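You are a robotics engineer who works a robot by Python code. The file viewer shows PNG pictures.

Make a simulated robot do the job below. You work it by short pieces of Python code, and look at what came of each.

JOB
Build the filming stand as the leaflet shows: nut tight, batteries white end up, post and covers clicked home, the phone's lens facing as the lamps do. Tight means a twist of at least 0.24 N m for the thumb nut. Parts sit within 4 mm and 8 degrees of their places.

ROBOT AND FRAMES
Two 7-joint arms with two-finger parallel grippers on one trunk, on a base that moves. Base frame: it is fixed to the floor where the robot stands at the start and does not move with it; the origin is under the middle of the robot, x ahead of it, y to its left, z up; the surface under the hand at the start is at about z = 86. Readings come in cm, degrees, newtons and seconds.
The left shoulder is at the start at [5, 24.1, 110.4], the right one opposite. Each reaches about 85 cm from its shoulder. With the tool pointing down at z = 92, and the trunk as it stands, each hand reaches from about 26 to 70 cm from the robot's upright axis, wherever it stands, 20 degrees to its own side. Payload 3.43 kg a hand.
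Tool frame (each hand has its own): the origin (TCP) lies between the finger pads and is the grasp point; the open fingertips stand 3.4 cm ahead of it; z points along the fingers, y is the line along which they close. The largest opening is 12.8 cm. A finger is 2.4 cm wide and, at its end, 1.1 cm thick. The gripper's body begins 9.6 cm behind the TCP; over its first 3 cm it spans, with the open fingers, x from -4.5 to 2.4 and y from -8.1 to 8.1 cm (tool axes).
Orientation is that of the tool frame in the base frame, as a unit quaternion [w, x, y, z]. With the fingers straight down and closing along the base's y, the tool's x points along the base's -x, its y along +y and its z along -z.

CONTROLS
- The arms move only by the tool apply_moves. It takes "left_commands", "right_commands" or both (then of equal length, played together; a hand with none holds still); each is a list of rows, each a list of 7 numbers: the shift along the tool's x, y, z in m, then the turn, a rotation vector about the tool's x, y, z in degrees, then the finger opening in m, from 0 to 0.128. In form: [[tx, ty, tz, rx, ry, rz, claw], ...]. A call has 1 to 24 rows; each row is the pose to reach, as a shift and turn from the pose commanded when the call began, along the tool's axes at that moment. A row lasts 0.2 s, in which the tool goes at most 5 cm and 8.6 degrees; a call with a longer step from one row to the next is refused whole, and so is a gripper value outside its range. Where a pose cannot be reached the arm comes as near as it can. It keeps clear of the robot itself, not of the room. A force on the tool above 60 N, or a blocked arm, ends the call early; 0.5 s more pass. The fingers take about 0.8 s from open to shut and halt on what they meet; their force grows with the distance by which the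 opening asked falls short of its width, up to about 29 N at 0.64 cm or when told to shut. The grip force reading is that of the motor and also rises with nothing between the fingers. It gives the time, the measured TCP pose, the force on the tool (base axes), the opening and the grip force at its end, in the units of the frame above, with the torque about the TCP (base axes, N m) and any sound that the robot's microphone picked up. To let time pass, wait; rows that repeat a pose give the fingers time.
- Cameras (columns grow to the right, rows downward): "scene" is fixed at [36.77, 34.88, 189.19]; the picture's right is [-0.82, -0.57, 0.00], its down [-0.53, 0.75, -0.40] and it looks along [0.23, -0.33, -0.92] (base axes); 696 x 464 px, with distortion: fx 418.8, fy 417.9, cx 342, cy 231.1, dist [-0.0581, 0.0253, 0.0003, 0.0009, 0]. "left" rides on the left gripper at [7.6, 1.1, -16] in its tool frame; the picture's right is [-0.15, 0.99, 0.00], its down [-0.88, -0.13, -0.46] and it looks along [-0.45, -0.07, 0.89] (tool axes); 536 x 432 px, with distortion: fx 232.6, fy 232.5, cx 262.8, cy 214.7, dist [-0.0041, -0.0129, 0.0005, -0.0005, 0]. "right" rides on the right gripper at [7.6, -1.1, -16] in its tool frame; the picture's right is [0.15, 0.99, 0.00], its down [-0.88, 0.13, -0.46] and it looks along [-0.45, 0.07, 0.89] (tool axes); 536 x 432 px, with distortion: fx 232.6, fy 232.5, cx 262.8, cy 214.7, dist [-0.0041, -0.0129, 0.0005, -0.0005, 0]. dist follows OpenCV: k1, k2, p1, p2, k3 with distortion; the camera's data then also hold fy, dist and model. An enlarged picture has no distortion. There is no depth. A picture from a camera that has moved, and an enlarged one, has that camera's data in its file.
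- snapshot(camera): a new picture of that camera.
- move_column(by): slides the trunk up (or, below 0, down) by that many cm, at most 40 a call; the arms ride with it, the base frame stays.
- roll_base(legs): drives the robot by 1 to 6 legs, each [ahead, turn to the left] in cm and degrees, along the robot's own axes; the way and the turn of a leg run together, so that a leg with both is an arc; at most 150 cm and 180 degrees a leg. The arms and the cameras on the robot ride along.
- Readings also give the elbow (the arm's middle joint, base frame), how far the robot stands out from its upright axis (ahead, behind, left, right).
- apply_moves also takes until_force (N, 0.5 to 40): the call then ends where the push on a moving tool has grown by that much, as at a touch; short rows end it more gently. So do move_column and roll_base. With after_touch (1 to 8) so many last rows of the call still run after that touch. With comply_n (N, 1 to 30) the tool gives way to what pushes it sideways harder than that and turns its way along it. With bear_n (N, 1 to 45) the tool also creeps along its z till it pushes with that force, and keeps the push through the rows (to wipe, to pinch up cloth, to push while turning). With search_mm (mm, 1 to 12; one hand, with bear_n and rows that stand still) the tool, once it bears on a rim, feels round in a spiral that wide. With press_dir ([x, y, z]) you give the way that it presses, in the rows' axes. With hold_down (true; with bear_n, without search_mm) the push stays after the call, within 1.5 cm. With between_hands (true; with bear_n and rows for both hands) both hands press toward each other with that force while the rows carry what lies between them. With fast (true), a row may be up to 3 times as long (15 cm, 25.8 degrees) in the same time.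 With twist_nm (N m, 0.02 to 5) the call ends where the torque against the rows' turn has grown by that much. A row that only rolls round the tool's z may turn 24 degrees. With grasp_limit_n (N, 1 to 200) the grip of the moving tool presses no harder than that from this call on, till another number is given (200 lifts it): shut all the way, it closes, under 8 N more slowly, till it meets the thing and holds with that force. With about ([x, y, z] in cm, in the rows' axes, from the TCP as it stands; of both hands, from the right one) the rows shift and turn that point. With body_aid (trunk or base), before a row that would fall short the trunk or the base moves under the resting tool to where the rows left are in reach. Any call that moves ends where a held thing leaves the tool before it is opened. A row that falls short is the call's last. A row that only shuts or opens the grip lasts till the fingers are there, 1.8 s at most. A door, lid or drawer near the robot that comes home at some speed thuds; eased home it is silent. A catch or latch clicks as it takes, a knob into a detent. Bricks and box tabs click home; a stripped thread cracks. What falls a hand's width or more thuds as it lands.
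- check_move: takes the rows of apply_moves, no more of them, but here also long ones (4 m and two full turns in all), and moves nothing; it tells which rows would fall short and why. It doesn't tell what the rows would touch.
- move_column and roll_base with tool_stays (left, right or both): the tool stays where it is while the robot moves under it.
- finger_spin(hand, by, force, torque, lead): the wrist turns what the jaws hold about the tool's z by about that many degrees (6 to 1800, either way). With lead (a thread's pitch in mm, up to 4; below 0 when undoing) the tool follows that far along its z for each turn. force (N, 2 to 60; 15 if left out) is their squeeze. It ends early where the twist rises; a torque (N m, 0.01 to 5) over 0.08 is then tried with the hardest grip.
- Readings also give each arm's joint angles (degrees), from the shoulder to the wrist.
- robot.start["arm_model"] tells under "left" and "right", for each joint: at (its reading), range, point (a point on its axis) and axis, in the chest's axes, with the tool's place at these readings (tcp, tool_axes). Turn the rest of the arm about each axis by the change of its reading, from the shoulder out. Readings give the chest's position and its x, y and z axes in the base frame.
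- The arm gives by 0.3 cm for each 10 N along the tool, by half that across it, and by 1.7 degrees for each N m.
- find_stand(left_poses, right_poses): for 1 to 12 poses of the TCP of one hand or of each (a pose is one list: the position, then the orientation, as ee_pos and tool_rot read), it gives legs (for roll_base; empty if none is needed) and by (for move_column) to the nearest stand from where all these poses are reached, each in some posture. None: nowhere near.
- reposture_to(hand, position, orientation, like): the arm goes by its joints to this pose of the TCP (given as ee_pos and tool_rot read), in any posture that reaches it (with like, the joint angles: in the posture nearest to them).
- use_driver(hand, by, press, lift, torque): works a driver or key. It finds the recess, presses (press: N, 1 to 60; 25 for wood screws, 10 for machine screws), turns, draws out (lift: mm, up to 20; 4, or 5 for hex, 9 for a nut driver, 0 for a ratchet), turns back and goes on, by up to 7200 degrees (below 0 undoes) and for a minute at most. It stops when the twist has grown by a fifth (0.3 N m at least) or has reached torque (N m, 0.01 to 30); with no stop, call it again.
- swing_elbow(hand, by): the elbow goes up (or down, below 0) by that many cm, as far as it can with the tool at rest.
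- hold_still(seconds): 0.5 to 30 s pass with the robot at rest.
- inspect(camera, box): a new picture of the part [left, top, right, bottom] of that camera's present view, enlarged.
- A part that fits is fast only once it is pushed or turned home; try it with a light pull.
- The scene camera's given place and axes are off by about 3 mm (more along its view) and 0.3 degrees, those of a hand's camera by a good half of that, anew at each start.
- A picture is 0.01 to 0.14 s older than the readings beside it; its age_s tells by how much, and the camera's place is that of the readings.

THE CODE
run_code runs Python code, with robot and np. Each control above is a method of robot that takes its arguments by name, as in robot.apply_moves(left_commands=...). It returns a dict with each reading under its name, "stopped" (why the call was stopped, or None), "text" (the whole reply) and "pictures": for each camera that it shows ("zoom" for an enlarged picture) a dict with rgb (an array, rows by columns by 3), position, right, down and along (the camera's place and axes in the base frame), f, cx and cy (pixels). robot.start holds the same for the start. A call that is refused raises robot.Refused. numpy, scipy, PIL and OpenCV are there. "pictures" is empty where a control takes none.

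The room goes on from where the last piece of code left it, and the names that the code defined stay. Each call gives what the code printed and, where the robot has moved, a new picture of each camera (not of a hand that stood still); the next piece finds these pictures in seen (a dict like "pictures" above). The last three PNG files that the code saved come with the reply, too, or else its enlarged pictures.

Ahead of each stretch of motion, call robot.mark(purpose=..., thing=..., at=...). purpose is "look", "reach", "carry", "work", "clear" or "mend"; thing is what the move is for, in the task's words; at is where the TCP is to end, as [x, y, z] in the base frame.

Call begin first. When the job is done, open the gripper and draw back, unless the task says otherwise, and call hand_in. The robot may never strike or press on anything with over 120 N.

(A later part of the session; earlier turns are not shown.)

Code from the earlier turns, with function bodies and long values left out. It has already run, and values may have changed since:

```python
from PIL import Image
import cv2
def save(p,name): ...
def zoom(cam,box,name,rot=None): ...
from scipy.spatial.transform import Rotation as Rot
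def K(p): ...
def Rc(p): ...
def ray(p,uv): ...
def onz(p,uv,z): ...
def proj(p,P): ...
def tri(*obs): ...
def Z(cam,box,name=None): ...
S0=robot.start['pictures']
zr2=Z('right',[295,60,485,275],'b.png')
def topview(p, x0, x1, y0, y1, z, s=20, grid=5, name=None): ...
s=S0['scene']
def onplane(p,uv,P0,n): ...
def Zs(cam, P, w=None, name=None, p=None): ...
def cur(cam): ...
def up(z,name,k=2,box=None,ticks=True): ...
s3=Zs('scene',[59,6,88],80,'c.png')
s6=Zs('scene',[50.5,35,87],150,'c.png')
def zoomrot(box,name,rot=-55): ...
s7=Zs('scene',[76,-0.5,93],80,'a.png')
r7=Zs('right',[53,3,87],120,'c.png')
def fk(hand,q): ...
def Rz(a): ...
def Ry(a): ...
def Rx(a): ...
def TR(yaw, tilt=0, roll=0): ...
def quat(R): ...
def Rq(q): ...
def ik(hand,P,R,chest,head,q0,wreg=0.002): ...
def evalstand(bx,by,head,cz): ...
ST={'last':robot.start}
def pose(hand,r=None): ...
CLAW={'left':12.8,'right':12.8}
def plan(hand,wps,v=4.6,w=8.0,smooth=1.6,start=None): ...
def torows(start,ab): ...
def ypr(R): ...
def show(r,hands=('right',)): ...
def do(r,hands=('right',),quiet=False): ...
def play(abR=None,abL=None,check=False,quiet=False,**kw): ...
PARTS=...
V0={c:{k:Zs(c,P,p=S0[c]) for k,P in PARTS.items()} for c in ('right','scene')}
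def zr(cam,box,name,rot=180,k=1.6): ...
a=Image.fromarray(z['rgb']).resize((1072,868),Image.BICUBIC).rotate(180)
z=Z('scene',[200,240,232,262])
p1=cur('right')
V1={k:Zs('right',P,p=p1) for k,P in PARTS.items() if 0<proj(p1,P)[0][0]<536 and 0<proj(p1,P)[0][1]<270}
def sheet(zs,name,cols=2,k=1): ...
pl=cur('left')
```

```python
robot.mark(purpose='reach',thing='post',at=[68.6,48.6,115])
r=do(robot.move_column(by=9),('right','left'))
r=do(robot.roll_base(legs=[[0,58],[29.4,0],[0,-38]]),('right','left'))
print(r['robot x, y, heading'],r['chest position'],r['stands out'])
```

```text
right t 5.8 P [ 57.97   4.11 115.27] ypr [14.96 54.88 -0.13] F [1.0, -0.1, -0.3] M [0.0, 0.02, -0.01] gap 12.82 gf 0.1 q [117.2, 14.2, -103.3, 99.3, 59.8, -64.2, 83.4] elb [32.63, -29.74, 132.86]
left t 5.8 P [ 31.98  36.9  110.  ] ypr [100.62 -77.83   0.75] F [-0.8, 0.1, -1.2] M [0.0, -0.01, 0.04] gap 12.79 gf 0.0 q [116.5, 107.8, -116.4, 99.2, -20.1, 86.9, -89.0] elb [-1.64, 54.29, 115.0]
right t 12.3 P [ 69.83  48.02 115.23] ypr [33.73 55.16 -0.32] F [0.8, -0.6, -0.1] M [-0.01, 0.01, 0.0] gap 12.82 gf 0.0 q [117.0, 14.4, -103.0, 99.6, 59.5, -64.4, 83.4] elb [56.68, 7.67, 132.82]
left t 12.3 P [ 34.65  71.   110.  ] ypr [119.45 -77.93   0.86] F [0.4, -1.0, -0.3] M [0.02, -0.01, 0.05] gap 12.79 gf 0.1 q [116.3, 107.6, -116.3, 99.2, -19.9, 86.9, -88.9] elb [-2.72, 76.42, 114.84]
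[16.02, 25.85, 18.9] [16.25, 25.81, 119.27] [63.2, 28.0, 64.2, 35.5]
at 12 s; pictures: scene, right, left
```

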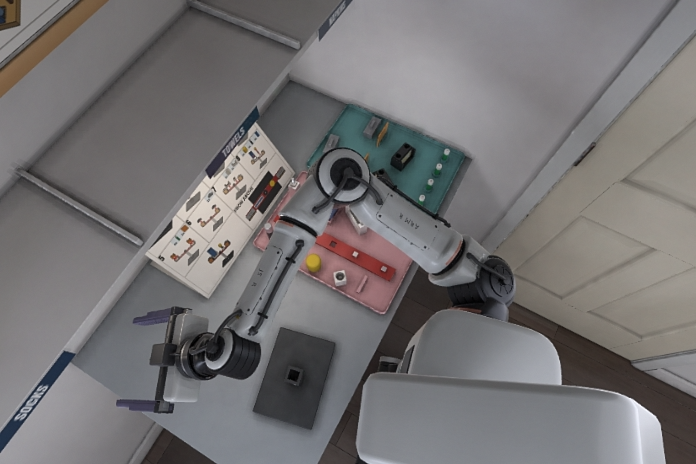

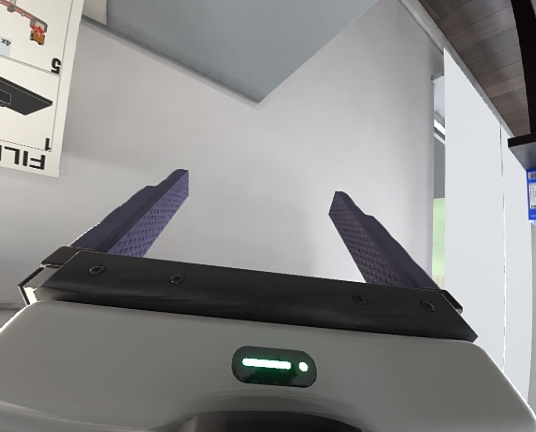

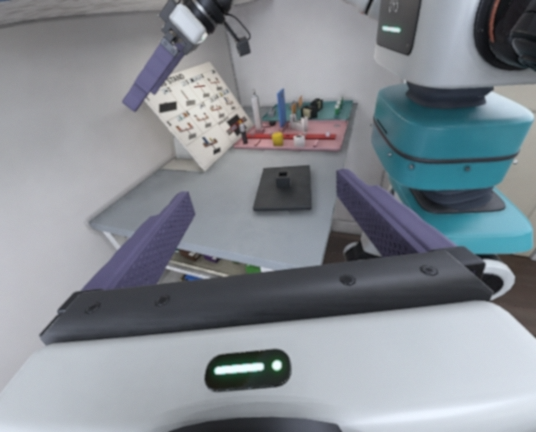

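```python
def totool(p,hand='right',r=None):
    """camera record re-expressed in the tool frame"""
    P,R=pose(hand,r); q=dict(p); q['position']=R.T@(np.array(p['position'])-P)
    for k in ('right','down','along'): q[k]=R.T@np.array(p[k])
    return q
pr=cur('right'); pt=totool(pr); print({k:np.round(pt[k],4) for k in ('position','right','down','along')})
q0=totool(S0['right'],r=robot.start); print({k:np.round(q0[k],4) for k in ('position','right','down','along')})
def draw(z,segs,col=(255,0,0),k=1,im=None,box=None):
    if im is None:
        im=np.ascontiguousarray(np.asarray(z['rgb']).astype(np.uint8))
        if k!=1: im=cv2.resize(im,None,fx=k,fy=k,interpolation=cv2.INTER_CUBIC)
        else: im=im.copy()
    for a,b in segs:
        uv=(proj(z,[a,b])+.5)*k-.5
        if np.abs(uv).max()<1e4: cv2.line(im,tuple((uv[0]*16).round().astype(int).tolist()),tuple((uv[1]*16).round().astype(int).tolist()),col,1,cv2.LINE_AA,4)
    return im
def loop(pts): return [(pts[i],pts[(i+1)%len(pts)]) for i in range(len(pts))]
fa=totool(Z('right',[140,155,210,211])); fb=totool(Z('right',[310,177,380,233]))
segs=[]
for sg in (-1,1):
    segs+=loop([np.array([x,sg*y,3.4]) for x,y in [(-1.2,6.4),(1.2,6.4),(1.2,7.5),(-1.2,7.5)]])
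    segs+=[(np.array([x,sg*6.4,3.4]),np.array([x,sg*6.4,0])) for x in (-1.2,1.2)]
sheet([draw(fa,segs),draw(fb,segs)],'a.png')
pl=cur('left'); L1=Zs('left',[50.4,35,88],p=pl); save(L1,'b.png')
sk=Zs('scene',[50.4,35,88],50,p=S0['scene']); save(sk,'c.png')
```

```text
{'position': array([  7.6267,  -1.0488, -15.9756]), 'right': array([ 0.1463,  0.9892, -0.0033]), 'down': array([-0.882 ,  0.129 , -0.4532]), 'along': array([-0.4478,  0.0692,  0.8915])}
{'position': array([  7.7121,  -1.0646, -16.    ]), 'right': array([ 1.451e-01,  9.894e-01, -8.000e-04]), 'down': array([-0.8814,  0.1289, -0.4545]), 'along': array([-0.4496,  0.0667,  0.8908])}
at 12 s; pictures: a.png, b.png, c.png
```

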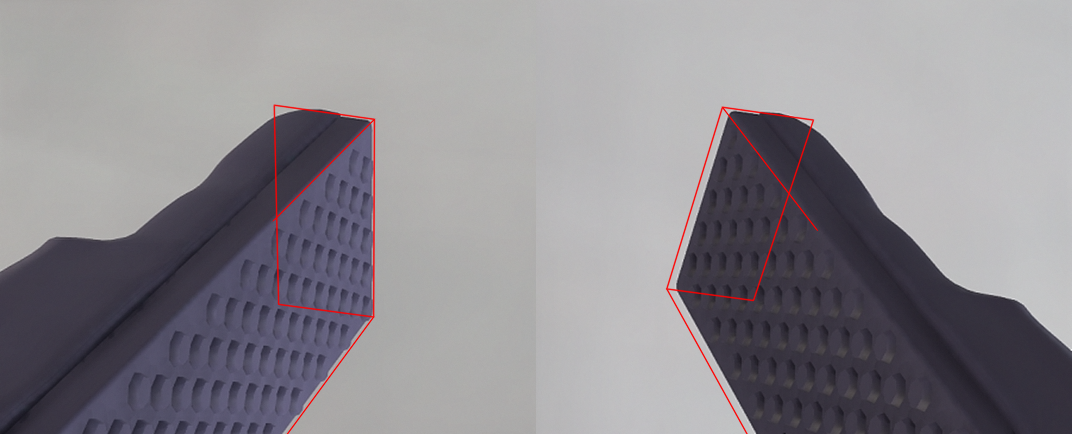

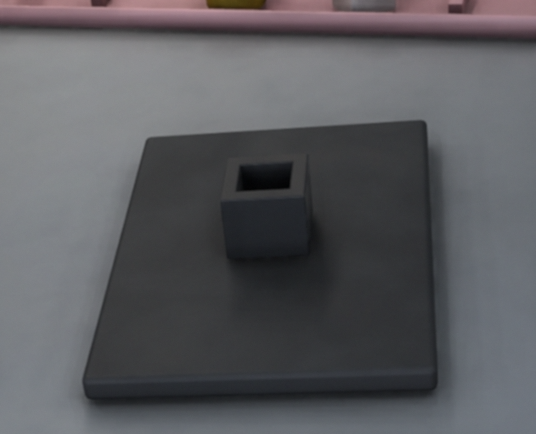

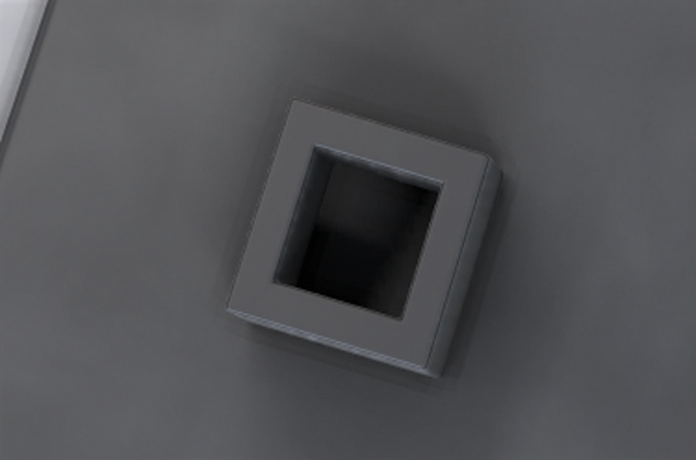

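```python
so=[(294,99),(488,156),(426,369),(229,310)]; si=[(316,145),(443,183),(402,320),(273,282)]
lo=[(228,157),(306,154),(303,195),(221,199)]
for a,b in zip(so,lo): print(tri((sk,a),(L1,b)))
def rect(pts):
    pts=np.array(pts); c=pts.mean(0); e=[pts[(i+1)%4]-pts[i] for i in range(4)]
    ang=[(np.degrees(np.arctan2(v[1],v[0]))+45)%90-45 for v in e]; L=[np.linalg.norm(v) for v in e]
    return c.round(2),np.round(L,2),np.round(ang,1),round(float(np.average(ang,weights=np.square(L))),2)
print(rect([onz(sk,a,89.6) for a in so])); print(rect([onz(sk,a,89.6) for a in si]))
print('plate',[onz(s6,a,87).round(2) for a in [(296,10),(542,80),(166,396)]])
A,B,D=[onz(s6,a,87) for a in [(296,10),(542,80),(166,396)]]; print((B+D)/2,np.degrees(np.arctan2(*(A-B)[1::-1])),np.degrees(np.arctan2(*(D-A)[1::-1])))
print('post',rect([onz(s7,a,100.2) for a in [(273,137),(333,167),(373,109),(313,80)]]))
print('holder',[onz(s7,a,87.8).round(2) for a in [(297,331),(374,371),(431,294)]])
print('mic',tri((V0['scene']['mic'],(331,201)),(V1['mic'],(251,339))))
print('foam',tri((s3,(153,243)),(V1['foam'],(272,280))))
```

```text
(array([52.38, 33.94, 90.26]), [0.14, 0.14])
(array([49.13, 32.77, 90.15]), [0.17, 0.17])
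(array([47.91, 36.11, 90.22]), [0.18, 0.18])
(array([51.19, 37.28, 90.26]), [0.15, 0.15])
(array([50.09, 34.97, 89.6 ]), array([3.52, 3.57, 3.53, 3.57]), array([19.5, 20. , 19.5, 19.8]), 19.72)
(array([50.1 , 34.97, 89.6 ]), array([2.31, 2.31, 2.32, 2.32]), array([19.3, 19.7, 19.7, 19.4]), 19.51)
plate [array([59.85, 27.88, 87.  ]), array([46.79, 23.25, 87.  ]), array([53.26, 46.67, 87.  ])]
[50.02527109 34.96275317 87.        ] 19.51372370979637 109.31297638954152
post (array([ 75.74,  -0.31, 100.2 ]), array([2.03, 2.19, 2.02, 2.17]), array([6. , 5.8, 6.5, 5.7]), 5.96)
holder [array([77.19,  1.31, 87.8 ]), array([74.32,  1.02, 87.8 ]), array([74.48, -2.21, 87.8 ])]
mic (array([76.77, 10.22, 93.48]), [0.13, 0.13])
foam (array([62.78, 10.22, 90.4 ]), [0.06, 0.06])
at 12 s; pictures: none, as the robot has not moved
```

```python
print(proj(pl,[[78.5,-30,131],[75.5,0,131],[73,20,131],[103,-7,131],[98,36,131]]))
L2=Z('left',[150,0,330,145],'a.png')
S2=Z('scene',[270,0,370,66],'b.png')
S3=Z('scene',[190,100,290,185],'c.png')
```

```text
[[272.08481389  -9.29388155]
 [238.77160895 -13.49680983]
 [204.19380631 -18.19095361]
 [185.98985575   4.62053302]
 [ 84.37090027   7.5950866 ]]
at 12 s; pictures: a.png, b.png, c.png
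```

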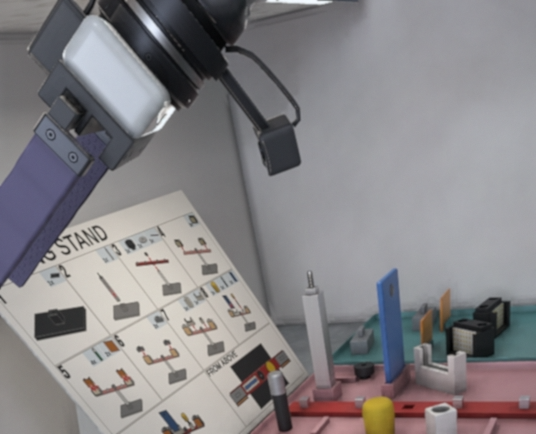

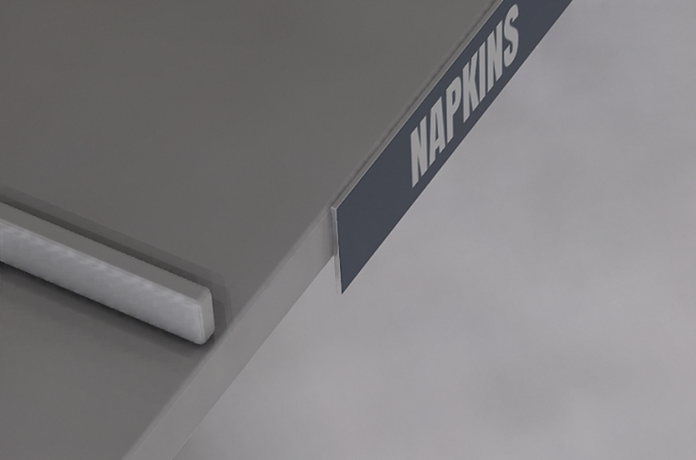

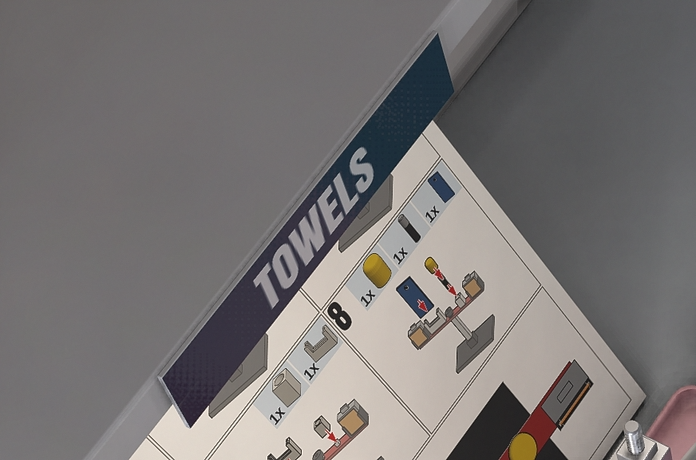

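```python
LOG=[]
def rec(hand='right'):
    p=cur(hand); P,R=pose(hand); LOG.append((hand,P,R,np.array(p['position']),Rc(p))); return p
LOG.append(('right',*pose('right',robot.start),np.array(S0['right']['position']),Rc(S0['right'])))
LOG.append(('right',np.array([58.09,4.08,106.2]),Rq([0.457,-0.115,0.88,0.059]),np.array(p1['position']),Rc(p1)))
rec()
def chain(ab,hand='right',step=3):
    r=ST['last']; q=r[hand+'_joint angles']; ch=r['chest position']; hd=r['robot x, y, heading'][2]
    for P,R,g in ab[::step]+ab[-1:]:
        e,q,pts=ik(hand,P,R,ch,hd,q); print(P.round(1),round(e,2),q.round(0),'elb',pts[3].round(0),'wr',pts[5].round(0))
aR=plan('right',[dict(P=[66,24,103],R=TR(15,15),g=7),dict(P=[70.8,9,98.5],R=TR(5.9),g=6),dict(P=[71.4,-0.8,97],v=3.5),dict(t=0.6),dict(P=[75.8,-0.38,95.3],v=2)])
chain(aR,step=2); play(aR,check=True);
```

```text
[ 69.6  46.7 114.6] 0.0 [ 117.   16. -103.  102.   62.  -66.   83.] elb [ 57.   7. 133.] wr [ 54.  37. 129.]
[ 68.4  39.2 110.7] 0.0 [ 117.   25. -103.  108.   73.  -70.   81.] elb [ 57.   2. 132.] wr [ 55.  32. 129.]
[ 67.1  31.1 106.6] 0.0 [ 116.   35. -105.  113.   84.  -75.   77.] elb [ 57.  -3. 131.] wr [ 57.  27. 128.]
[ 66.5  23.  102.8] 0.0 [ 114.   45. -107.  113.   92.  -79.   71.] elb [ 56.  -8. 128.] wr [ 61.  21. 126.]
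[ 69.   14.6 100.2] 0.0 [ 112.   56. -110.  107.   97.  -82.   59.] elb [ 54. -13. 126.] wr [ 67.  14. 124.]
[70.9  6.8 98.2] 0.0 [ 111.   64. -112.  100.   98.  -85.   47.] elb [ 51. -16. 124.] wr [ 71.   7. 122.]
[71.3  0.3 97.2] 0.0 [ 111.   72. -113.   99.   96.  -86.   38.] elb [ 48. -19. 123.] wr [ 71.   0. 121.]
[73.6 -0.6 96.2] 0.0 [ 109.   70. -114.   92.   96.  -84.   34.] elb [ 49. -18. 123.] wr [ 74.  -1. 120.]
[75.8 -0.4 95.3] 0.0 [ 107.   66. -114.   86.   97.  -82.   32.] elb [ 51. -17. 123.] wr [ 76.  -0. 119.]
[75.8 -0.4 95.3] 0.0 [ 107.   66. -114.   86.   97.  -82.   32.] elb [ 51. -17. 123.] wr [ 76.  -0. 119.]
17 rows every row is in reach
at 12 s; pictures: scene
```

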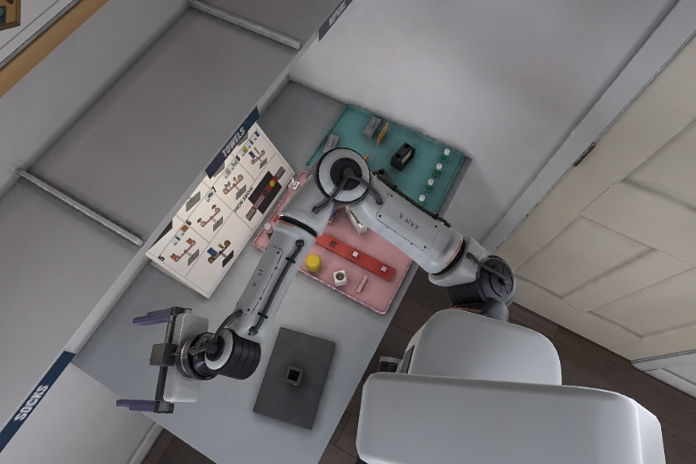

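```python
aR=plan('right',[dict(P=[66,24,103],R=TR(15,15),g=7),dict(P=[70.8,9,98.5],R=TR(5.9),g=6),dict(P=[71.6,-0.8,96.5],v=3.5)])
robot.mark(purpose='reach',thing='post',at=[75.8,-0.38,95.3])
r=play(aR); p2=rec()
print(p2['position'],r['chest position'])
def box(c,yaw,dx,dy,z0,z1,R=None):
    R=Rz(yaw) if R is None else R; c=np.array([c[0],c[1],0.])
    a=[c+R@np.array([sx*dx/2,sy*dy/2,0]) for sx,sy in ((1,1),(1,-1),(-1,-1),(-1,1))]
    lo=[p+[0,0,z0] for p in a]; hi=[p+[0,0,z1] for p in a]
    return loop(lo)+loop(hi)+list(zip(lo,hi))
z=Zs('right',[75.8,-.4,91],110,p=p2); V2={'post':z}
V2['bar3']=Zs('right',[77,4.4,87],p=p2);V2['bar2']=Zs('right',[69,3.6,87],p=p2);V2['nut']=Zs('right',[74,-9,87.5],p=p2)
Image.fromarray(draw(z,box([75.8,-.38],5.9,2.2,2.2,86.2,100.2),k=2)).save('a.png')
```

```text
right t 15.9 P [71.51 -0.8  96.07] ypr [ 6.19 -0.    0.  ] F [1.0, -0.4, -0.2] M [-0.02, -0.01, 0.05] gap 5.98 gf 0.1 q [107.1, 72.3, -110.6, 97.4, 94.6, -85.2, 36.5] elb [47.91, -19.55, 122.16]
TEXT ["right joints allow a turn about the tool's z of: [130.0, -210.0]"]
[ 64.19  -2.7  112.07] [16.26, 25.65, 119.35]
at 16 s; pictures: scene, right, a.png
```

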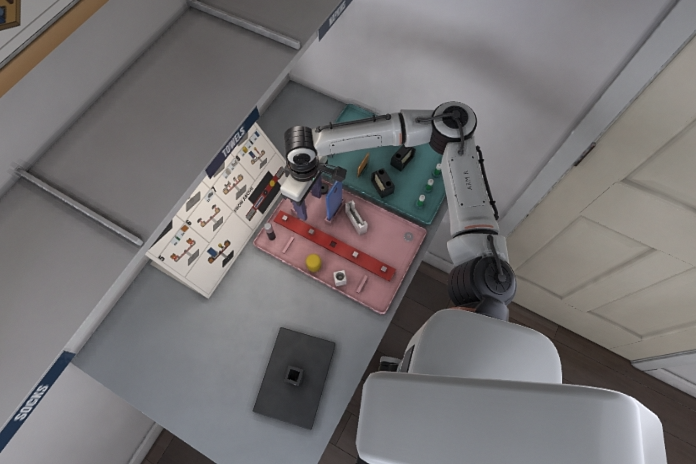

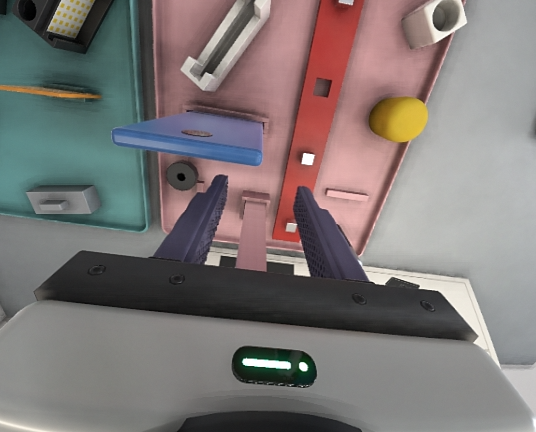

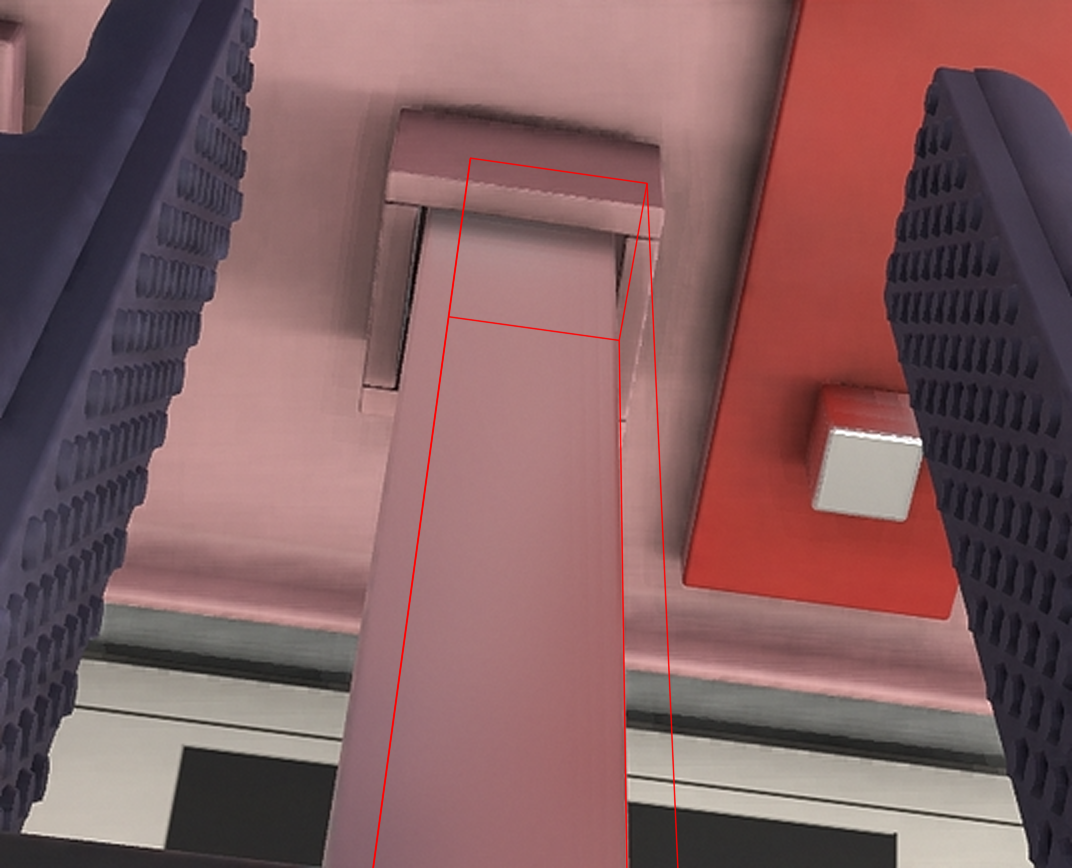

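```python
for h,P,R,cp,cR in LOG:
    print((R.T@(cp-P)).round(3), Rot.from_matrix(R.T@cR).as_rotvec(degrees=True).round(2))
print(r['right_tool_rot'],r['robot x, y, heading'],r['chest axes'])
for k in ('hole','mich','foam','cradle','phone','cov1','lampB','filt1'): V2[k]=Zs('right',PARTS[k],p=p2)
sheet([V2['hole'],V2['nut'],V2['bar2'],V2['mich']],'a.png')
sheet([V0['scene']['bar2'],V0['scene']['bar3']],'b.png')
```

```text
[  7.712  -1.065 -16.   ] [-22.3  -19.2   80.04]
[  7.706  -1.05  -15.89 ] [-22.31 -19.29  79.94]
[  7.627  -1.049 -15.976] [-22.33 -19.01  80.01]
[  7.482  -1.1   -16.   ] [-22.13 -19.39  79.91]
[0.0, -0.054, 0.999, 0.0] [16.02, 25.85, 18.9] [[0.9474, 0.32, 0.0], [-0.32, 0.9474, 0.0], [0.0, 0.0, 1.0]]
at 16 s; pictures: a.png, b.png
```

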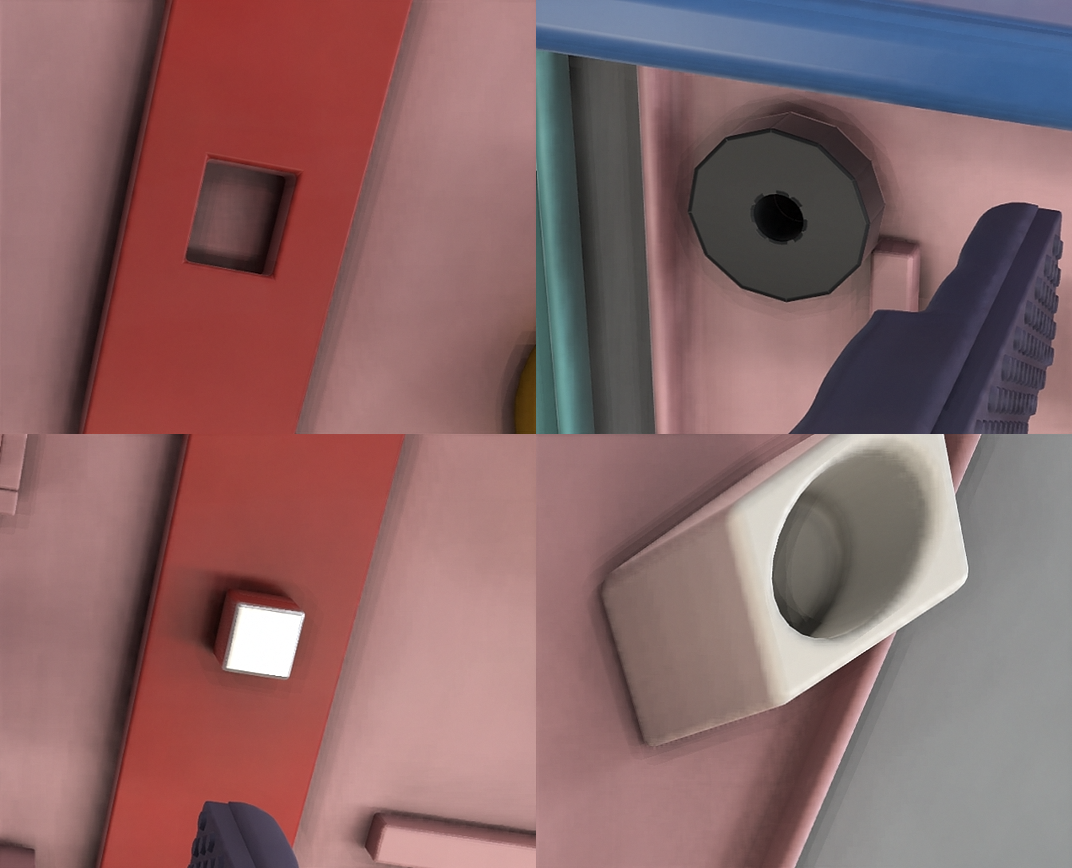

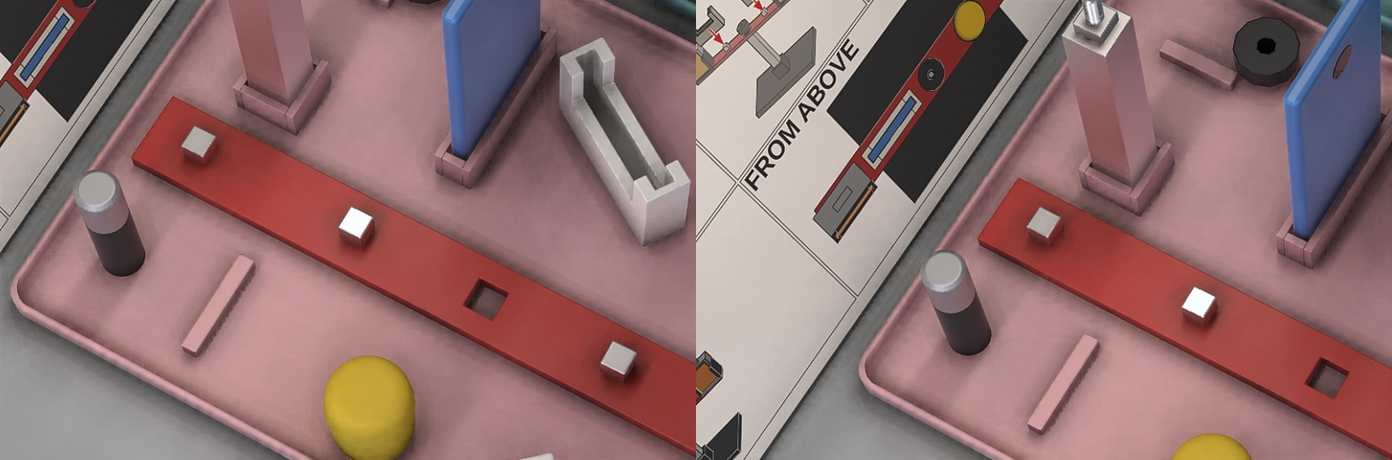

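```python
print('hole now',onz(V2['hole'],(242.5,216),86.9).round(2),'p1',onz(V1['hole'],(260.5,190),86.9).round(2),'r0',onz(r7,(178.5,411),86.9).round(2),'scene',onz(s3,(323,105),86.9).round(2))
print('nut now',onz(V2['nut'],(243,215),87.7).round(2),'r0',onz(zr2,(114.5,352),87.7).round(2),'scene',onz(s7,(566.5,151),87.7).round(2))
print('peg3 now',onz(V2['bar2'],(264,207),87.9).round(2),'scene',onz(V0['scene']['bar2'],(355.5,223),87.9).round(2))
print('peg4 now',onz(V2['post'],(434,237.5),87.9).round(2),'scene',onz(V0['scene']['bar3'],(348,221),87.9).round(2))
print('hole tri now+p1',tri((V2['hole'],(242.5,216)),(V1['hole'],(260.5,190))))
print('hole tri now+r0',tri((V2['hole'],(242.5,216)),(r7,(178.5,411))))
print('hole tri p1+r0',tri((V1['hole'],(260.5,190)),(r7,(178.5,411))))
print('hole tri now+scene',tri((V2['hole'],(242.5,216)),(s3,(323,105))))
print(rect([onz(V2['hole'],a,86.9) for a in [(207,155),(301,172),(276,278),(185,263)]]))
```

```text
hole now [62.03  2.52 86.9 ] p1 [62.21  2.82 86.9 ] r0 [61.98  2.85 86.9 ] scene [62.07  2.85 86.9 ]
nut now [74.   -9.41 87.7 ] r0 [73.83 -8.97 87.7 ] scene [74.05 -9.   87.7 ]
peg3 now [68.69  3.23 87.9 ] scene [68.68  3.53 87.9 ]
peg4 now [76.98  4.05 87.9 ] scene [76.91  4.31 87.9 ]
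hole tri now+p1 (array([62.04,  2.64, 87.05]), [0.15, 0.15])
hole tri now+r0 (array([61.96,  2.54, 87.24]), [0.13, 0.13])
hole tri p1+r0 (array([61.93,  2.73, 87.16]), [0.04, 0.04])
hole tri now+scene (array([62.08,  2.67, 86.48]), [0.11, 0.11])
(array([62.05,  2.52, 86.9 ]), array([1.54, 1.52, 1.53, 1.53]), array([5.9, 6.9, 6.4, 7.1]), 6.57)
at 16 s; pictures: none, as the robot has not moved
```

```python
n=Rz(6)@[1,0,0]
for uv in [(215,105),(163.5,430),(308.5,116),(313.5,430)]:
    print(onplane(V2['post'],uv,[74.7,-.85,95],n).round(2))
print(rect([onz(V2['post'],a,87.8) for a in [(194.5,85.5),(332,103),(313,221),(179.5,205)]]))
```

```text
[74.82 -1.96 88.05]
[74.81 -1.91 99.49]
[74.59  0.22 87.93]
[74.59  0.22 99.09]
(array([75.96, -0.74, 87.8 ]), array([3.22, 3.18, 3.29, 3.19]), array([6.8, 7. , 6.9, 5.7]), 6.61)
at 16 s; pictures: none, as the robot has not moved
```

```python
CT={'right':(np.array([7.62,-1.09,-15.98]),Rot.from_rotvec([-22.27,-19.22,79.98],degrees=True).as_matrix())}
def campose(p,hand='right'):
    t,Rt=CT[hand]; R=Rc(p)@Rt.T; return np.array(p['position'])-R@t,R
def pose(hand,r=None):
    if r is None and hand in CT and ST.get('pic_'+hand) is not None and ST.get('pic_t')==ST['last']['t']:
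        return campose(ST['pic_'+hand],hand)
    r=r or ST['last']; return np.array(r[hand+'_ee_pos'],float),Rq(r[hand+'_tool_rot'])
def rec(hand='right',pr=True):
    p=cur(hand); P,R=pose(hand,ST['last']); LOG.append((hand,P,R,np.array(p['position']),Rc(p)))
    ST['pic_'+hand]=p; ST['pic_t']=ST['last']['t']
    if pr and hand in CT:
        P,R=campose(p,hand); print('camTCP',P.round(2),ypr(R).round(2))
    return p
rec()
def hold(ab,n,g=None):
    P,R,g0=ab[-1]; return ab+[(P,R,g0 if g is None else g)]*n
aR=plan('right',[dict(P=[75.87,-0.73,95.3],R=TR(6.4),g=4.0,v=2)])
r=play(hold(aR,4,0)); p3=rec()
```

```text
camTCP [71.67 -0.85 96.09] [ 6.21  0.04 -0.21]
right t 18.3 P [75.91 -0.59 95.51] ypr [ 6.31 -0.33  0.25] F [-0.1, 0.2, 0.5] M [-0.06, -0.03, 0.02] gap 2.17 gf 28.6 q [106.9, 65.2, -113.6, 85.3, 98.1, -82.6, 30.5] elb [50.92, -16.98, 122.74]
TEXT ["right joints allow a turn about the tool's z of: [140.0, -200.0]"]
camTCP [75.78 -0.68 95.46] [ 6.4  -0.28  0.32]
at 18 s; pictures: scene, right
```

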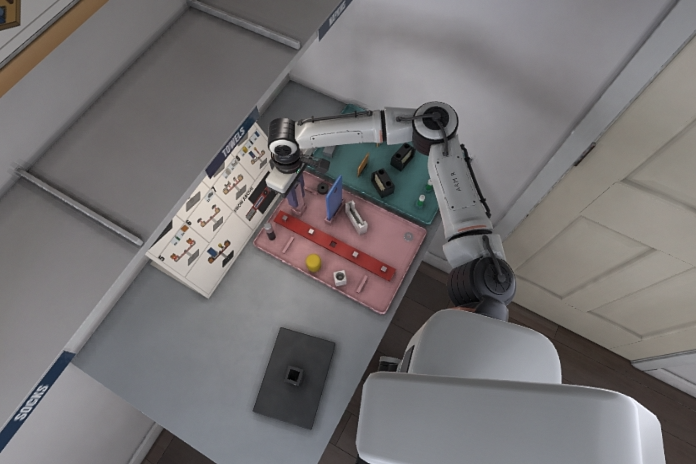

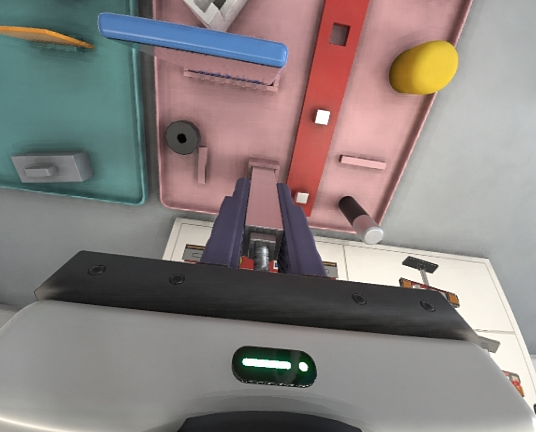

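```python
V3={k:Zs('right',PARTS[k],p=p3) for k in ('nut','mic','cov1','filt1','bar3','foam','phone')}
V3['post']=Zs('right',[75.8,-.7,90],p=p3)
EST={}
_pose0=pose
def pose(hand,r=None):
    P,R=_pose0(hand,r)
    if r is None and hand in EST and EST[hand][0]==ST['last']['t']:
        Rm=Rot.from_matrix([R,Rq(ST['last'][hand+'_tool_rot']),EST[hand][2]]).mean([.25,.15,.6]).as_matrix()
        return P,Rm
    return P,R
_play0=play
def play(abR=None,abL=None,check=False,**kw):
    r=_play0(abR,abL,check=check,**kw)
    if not check and not r.get('stopped') and not any(k in kw for k in ('comply_n','bear_n','search_mm')):
        for h,a in (('right',abR),('left',abL)):
            if a: EST[h]=(r['t'],a[-1][0],a[-1][1])
    return r
EST['right']=(ST['last']['t'],None,TR(6.4))
P,R=pose('right'); print(P,ypr(R))
TH=19.6
aR=plan('right',[dict(P=P+[0,0,3.0],v=1.6),dict(P=[71,5.5,100.6],R=TR(8),v=3.5),dict(P=[63,20,102],R=TR(14)),dict(P=[51.5,33.5,101.5],R=TR(TH)),dict(P=[50.1,34.75,100.3],v=1.5)])
robot.mark(purpose='carry',thing='post',at=[50.1,34.75,96.5])
r=play(aR); p4=rec()
```

```text
[75.78214944 -0.67840397 95.45859353] [ 6.38731865 -0.12073343  0.11595885]
right t 21.7 P [ 50.39  34.98 100.78] ypr [19.34 -0.19  0.26] F [-1.1, -1.0, -0.5] M [0.03, -0.05, 0.0] gap 2.17 gf 28.9 q [112.0, 17.6, -102.4, 111.2, 108.1, -77.5, 88.8] elb [57.8, 6.14, 130.35]
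TEXT ["right joints allow a turn about the tool's z of: [120.0, -260.0]"]
camTCP [ 50.33  34.93 100.73] [19.19 -0.18  0.25]
at 22 s; pictures: scene, right, 157_zoom.png, 158_zoom.png, 159_zoom.png
```

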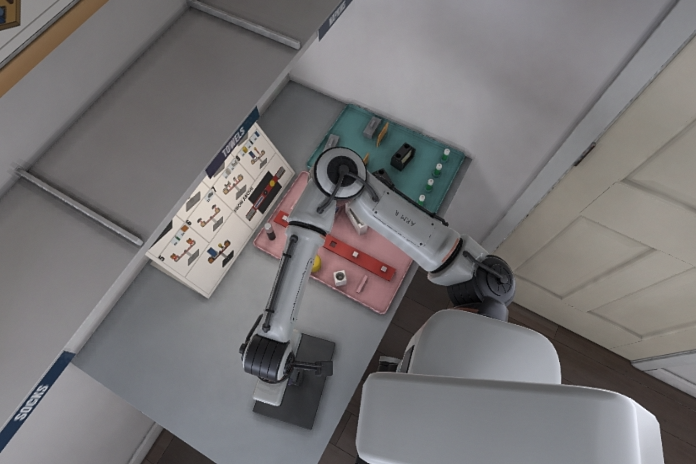

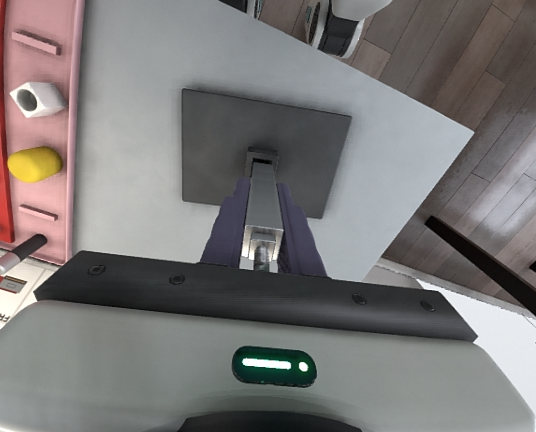

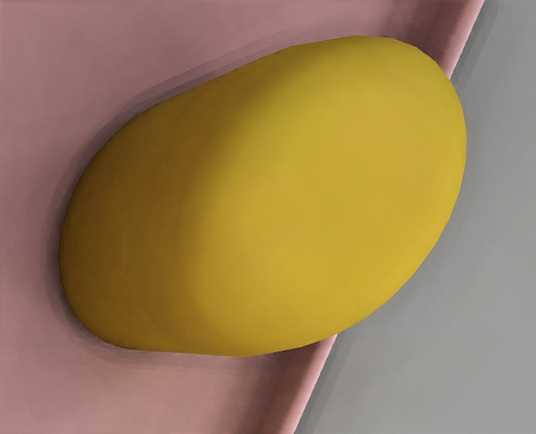

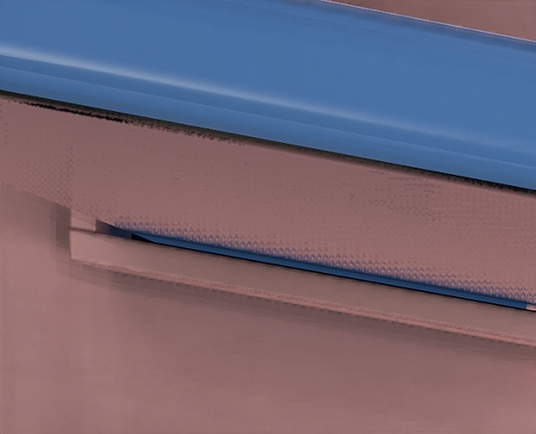

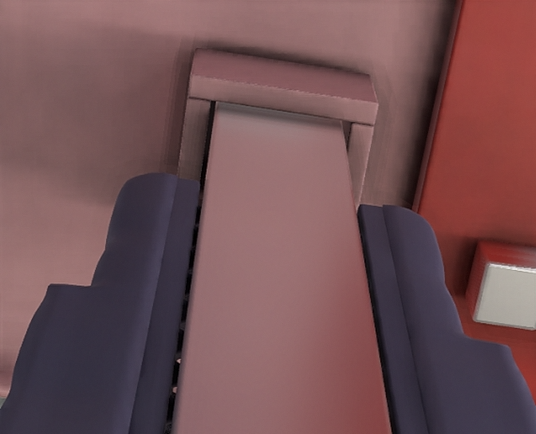

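```python
za=Zs('right',[50.2,34.9,90],60,p=p4); up(za,'a.png')
pl=cur('left'); zb=Zs('left',[50.2,34.9,90.5],60,p=pl); up(zb,'b.png')
zc=Zs('left',[50.2,34.9,95],120,p=pl); save(zc,'c.png')
```

```text
at 22 s; pictures: a.png, b.png, c.png
```

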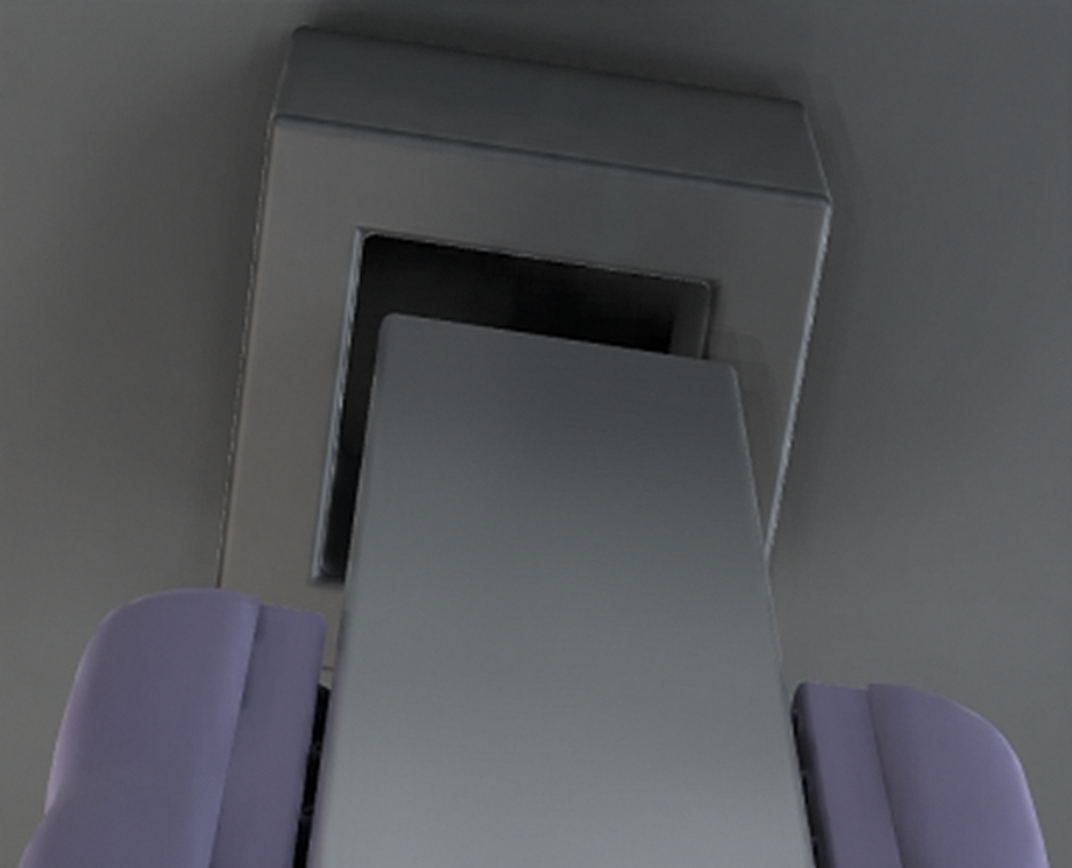

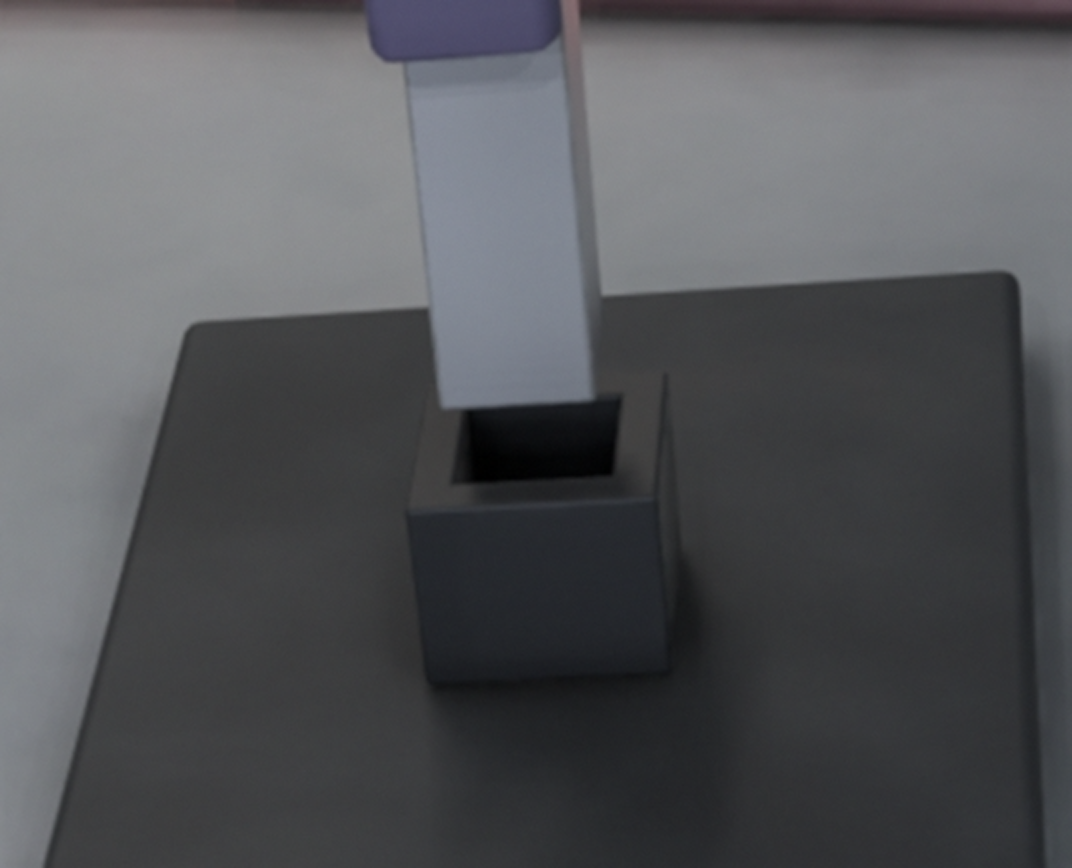

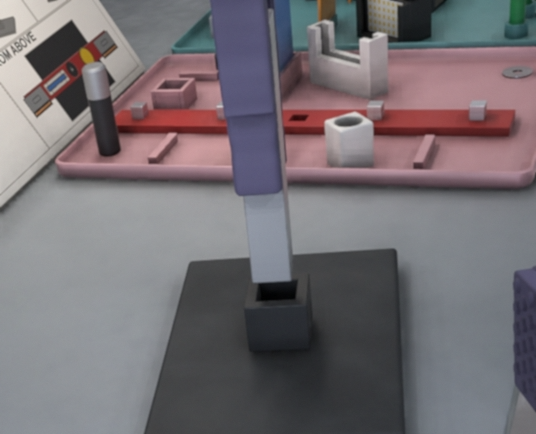

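```python
def h2(uv,k=2): return ((uv[0]+.5)/k-.5,(uv[1]+.5)/k-.5)
for nm,a,b in [('in FL',(714,281),(613,475)),('in FR',(358,228),(622,394)),('out FL',(833,197),(656,497)),('out FR',(273,118),(666,374)),('bot FL',(804,102),(668,672)),('post FL',(736,364),(593,401))]:
    print(nm,tri((za,h2(a)),(zb,h2(b))))
def AF(P,c=(50.1,35.0)):
    d=np.array(P,float).copy(); d[:2]-=c; return (Rz(-TH)@d).round(2)
for zs in (89.9,90.1):
    print(zs,[AF(onz(za,h2(a),zs)) for a in [(358,228),(714,281),(311,580)]],[AF(onz(zb,h2(a),zs)) for a in [(613,475),(451,484)]])
for zs in (91.4,91.6):
    print(zs,[AF(onz(za,h2(a),zs)) for a in [(381,313),(736,364)]],[AF(onz(zb,h2(a),zs)) for a in [(593,401),(440,409)]])
print(AF(pose('right')[0]))
```

```text
in FL (array([48.79, 35.4 , 90.27]), [0.04, 0.04])
in FR (array([49.53, 33.23, 90.27]), [0.03, 0.03])
out FL (array([47.97, 35.81, 90.27]), [0.03, 0.03])
out FR (array([49.16, 32.45, 90.22]), [0.02, 0.02])
bot FL (array([47.99, 35.81, 87.32]), [0.05, 0.05])
post FL (array([48.92, 35.56, 91.55]), [0.03, 0.03])
89.9 [array([-1.08, -1.48, 89.9 ]), array([-1.05,  0.84, 89.9 ]), array([ 1.3 , -1.52, 89.9 ])] [array([-1.01,  0.17, 89.9 ]), array([ 1.34,  0.15, 89.9 ])]
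90.1 [array([-1.12, -1.48, 90.1 ]), array([-1.1 ,  0.83, 90.1 ]), array([ 1.24, -1.51, 90.1 ])] [array([-1.04,  0.51, 90.1 ]), array([ 1.3 ,  0.49, 90.1 ])]
91.4 [array([-0.93, -1.27, 91.4 ]), array([-0.92,  0.94, 91.4 ])] [array([-0.86,  0.65, 91.4 ]), array([ 1.32,  0.6 , 91.4 ])]
91.6 [array([-0.98, -1.27, 91.6 ]), array([-0.97,  0.92, 91.6 ])] [array([-0.89,  1.  , 91.6 ]), array([ 1.27,  0.96, 91.6 ])]
[  0.19  -0.14 100.73]
at 22 s; pictures: none, as the robot has not moved
```

```python
def AV(f,u,z=0): return Rz(TH)@np.array([f,u,z],float)
P,R=pose('right')
P1=P+AV(-0.10,-0.16)
aR=plan('right',[dict(P=P1+[0,0,-.7],v=.5),dict(P=[P1[0],P1[1],96.3],v=.35)],smooth=1)
r=play(aR,until_force=8); p5=rec()
```

```text
right t 25.2 P [50.29 34.75 96.58] ypr [19.11 -0.02 -0.11] F [-0.7, 2.7, -2.3] M [0.16, 0.03, -0.01] gap 2.17 gf 28.5 q [107.8, 16.8, -105.9, 112.2, 102.4, -74.1, 90.7] elb [58.79, 6.99, 127.74]
STOPPED stopped in row 14 (right hand): the force on the tool changed by as much as was asked; the commanded pose now lies on the row's line, as far along as the tool got
TEXT ["right joints allow a turn about the tool's z of: [120.0, -260.0]", 'heard: snap', "stopped in row 14 (right hand): the force on the tool changed by as much as was asked; the commanded pose now lies on the row's line, as far along as the tool got"]
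camTCP [50.24 34.81 96.44] [19.16 -0.06  0.06]
at 25 s; pictures: scene, right
```

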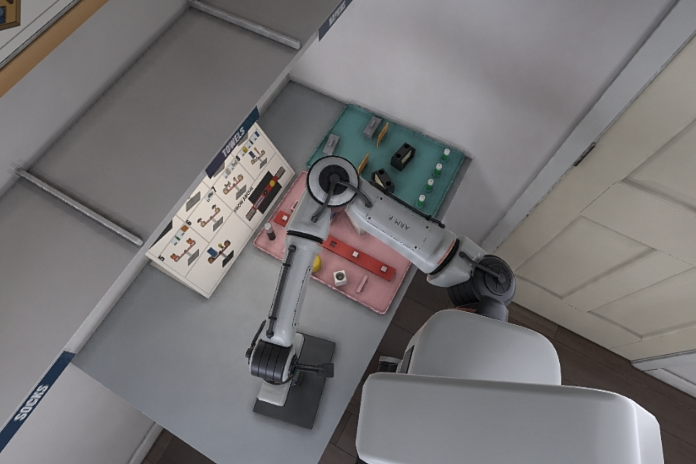

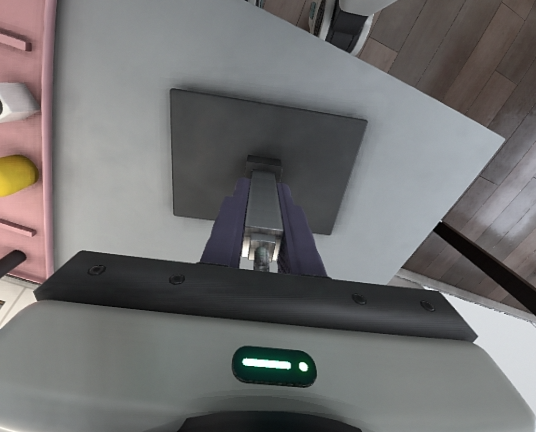

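```python
def rel(rows,hand='right',**kw):
    """rows: list of (world shift cm, claw cm) from the present commanded pose, no turn"""
    P,R=pose(hand); cmd=[[*map(float,R.T@np.array(d,float)/100),0,0,0,float(g/100)] for d,g in rows]
    r=robot.apply_moves(**{hand+'_commands':cmd},**kw); CLAW[hand]=rows[-1][1]
    if not r.get('stopped') and 'bear_n' not in kw: EST[hand]=(r['t'],None,R)
    return do(r,(hand,))
robot.mark(purpose='work',thing='post',at=[50.25,34.8,96.4])
r=rel([([0,0,-.25],0),([0,0,-.5],0),([0,0,-.5],0),([0,0,-.5],0)])
r=rel([([0,0,.3],0),([0,0,.62],0),([0,0,.62],0),([0,0,.62],0)]); p5=rec()
```

```text
right t 26.1 P [50.29 34.75 96.58] ypr [19.11 -0.11  0.02] F [-0.1, 3.3, 9.7] M [0.03, -0.04, 0.07] gap 2.17 gf 28.8 q [107.7, 16.9, -105.9, 112.2, 102.3, -74.1, 90.7] elb [58.79, 6.99, 127.74]
TEXT ["right joints allow a turn about the tool's z of: [120.0, -260.0]"]
right t 27.0 P [50.29 34.74 96.58] ypr [19.11 -0.11  0.02] F [0.1, 8.2, -3.2] M [-1.12, 0.05, -0.03] gap 2.17 gf 28.3 q [107.8, 17.0, -105.8, 112.4, 102.3, -74.1, 90.8] elb [58.38, 7.08, 127.78]
TEXT ["right joints allow a turn about the tool's z of: [120.0, -260.0]"]
camTCP [50.24 34.8  96.44] [ 1.915e+01 -1.000e-02  1.500e-01]
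at 27 s; pictures: scene
```

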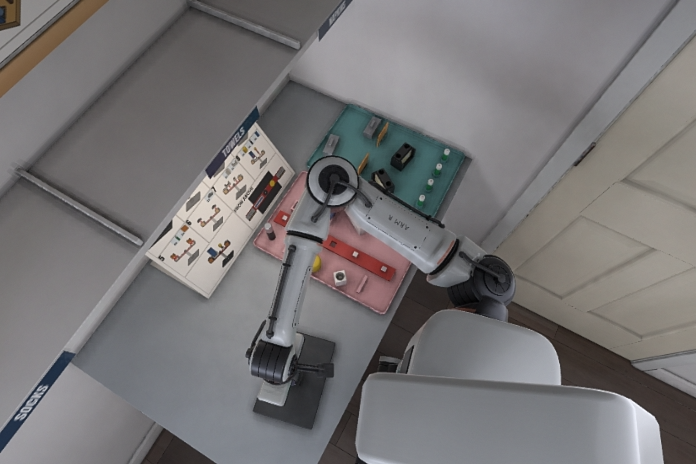

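```python
P,R=pose('right')
robot.mark(purpose='reach',thing='bar',at=[60.85,2.4,89.8])
aR=plan('right',[dict(g=5.2,t=2),dict(P=P+AV(4.2,0,5),v=3.5),dict(P=P+AV(5,-7,6),R=TR(16)),dict(P=[60,4,100],R=TR(6.4)),dict(P=[60.85,2.4,93.5],v=3)])
r=play(aR); p6=rec()
za=Zs('right',[62,2.5,87],90,p=p6); up(za,'a.png')
pl=cur('left'); zb=Zs('left',[63,0,96],70,p=pl); up(zb,'b.png')
sp=Zs('scene',[50.1,35,100],50,p=S0['scene']); save(sp,'c.png')
```

```text
right t 31.7 P [60.92  2.19 93.56] ypr [ 6.88 -0.12 -0.11] F [0.1, -0.1, 0.1] M [-0.03, 0.03, -0.03] gap 5.19 gf 0.0 q [106.2, 82.0, -112.0, 123.2, 88.5, -83.9, 52.7] elb [44.04, -22.42, 120.25]
TEXT ["right joints allow a turn about the tool's z of: [120.0, -220.0]"]
camTCP [61.08  2.07 93.57] [ 6.88  0.06 -0.12]
at 32 s; pictures: scene, right, a.png, b.png, c.png
```

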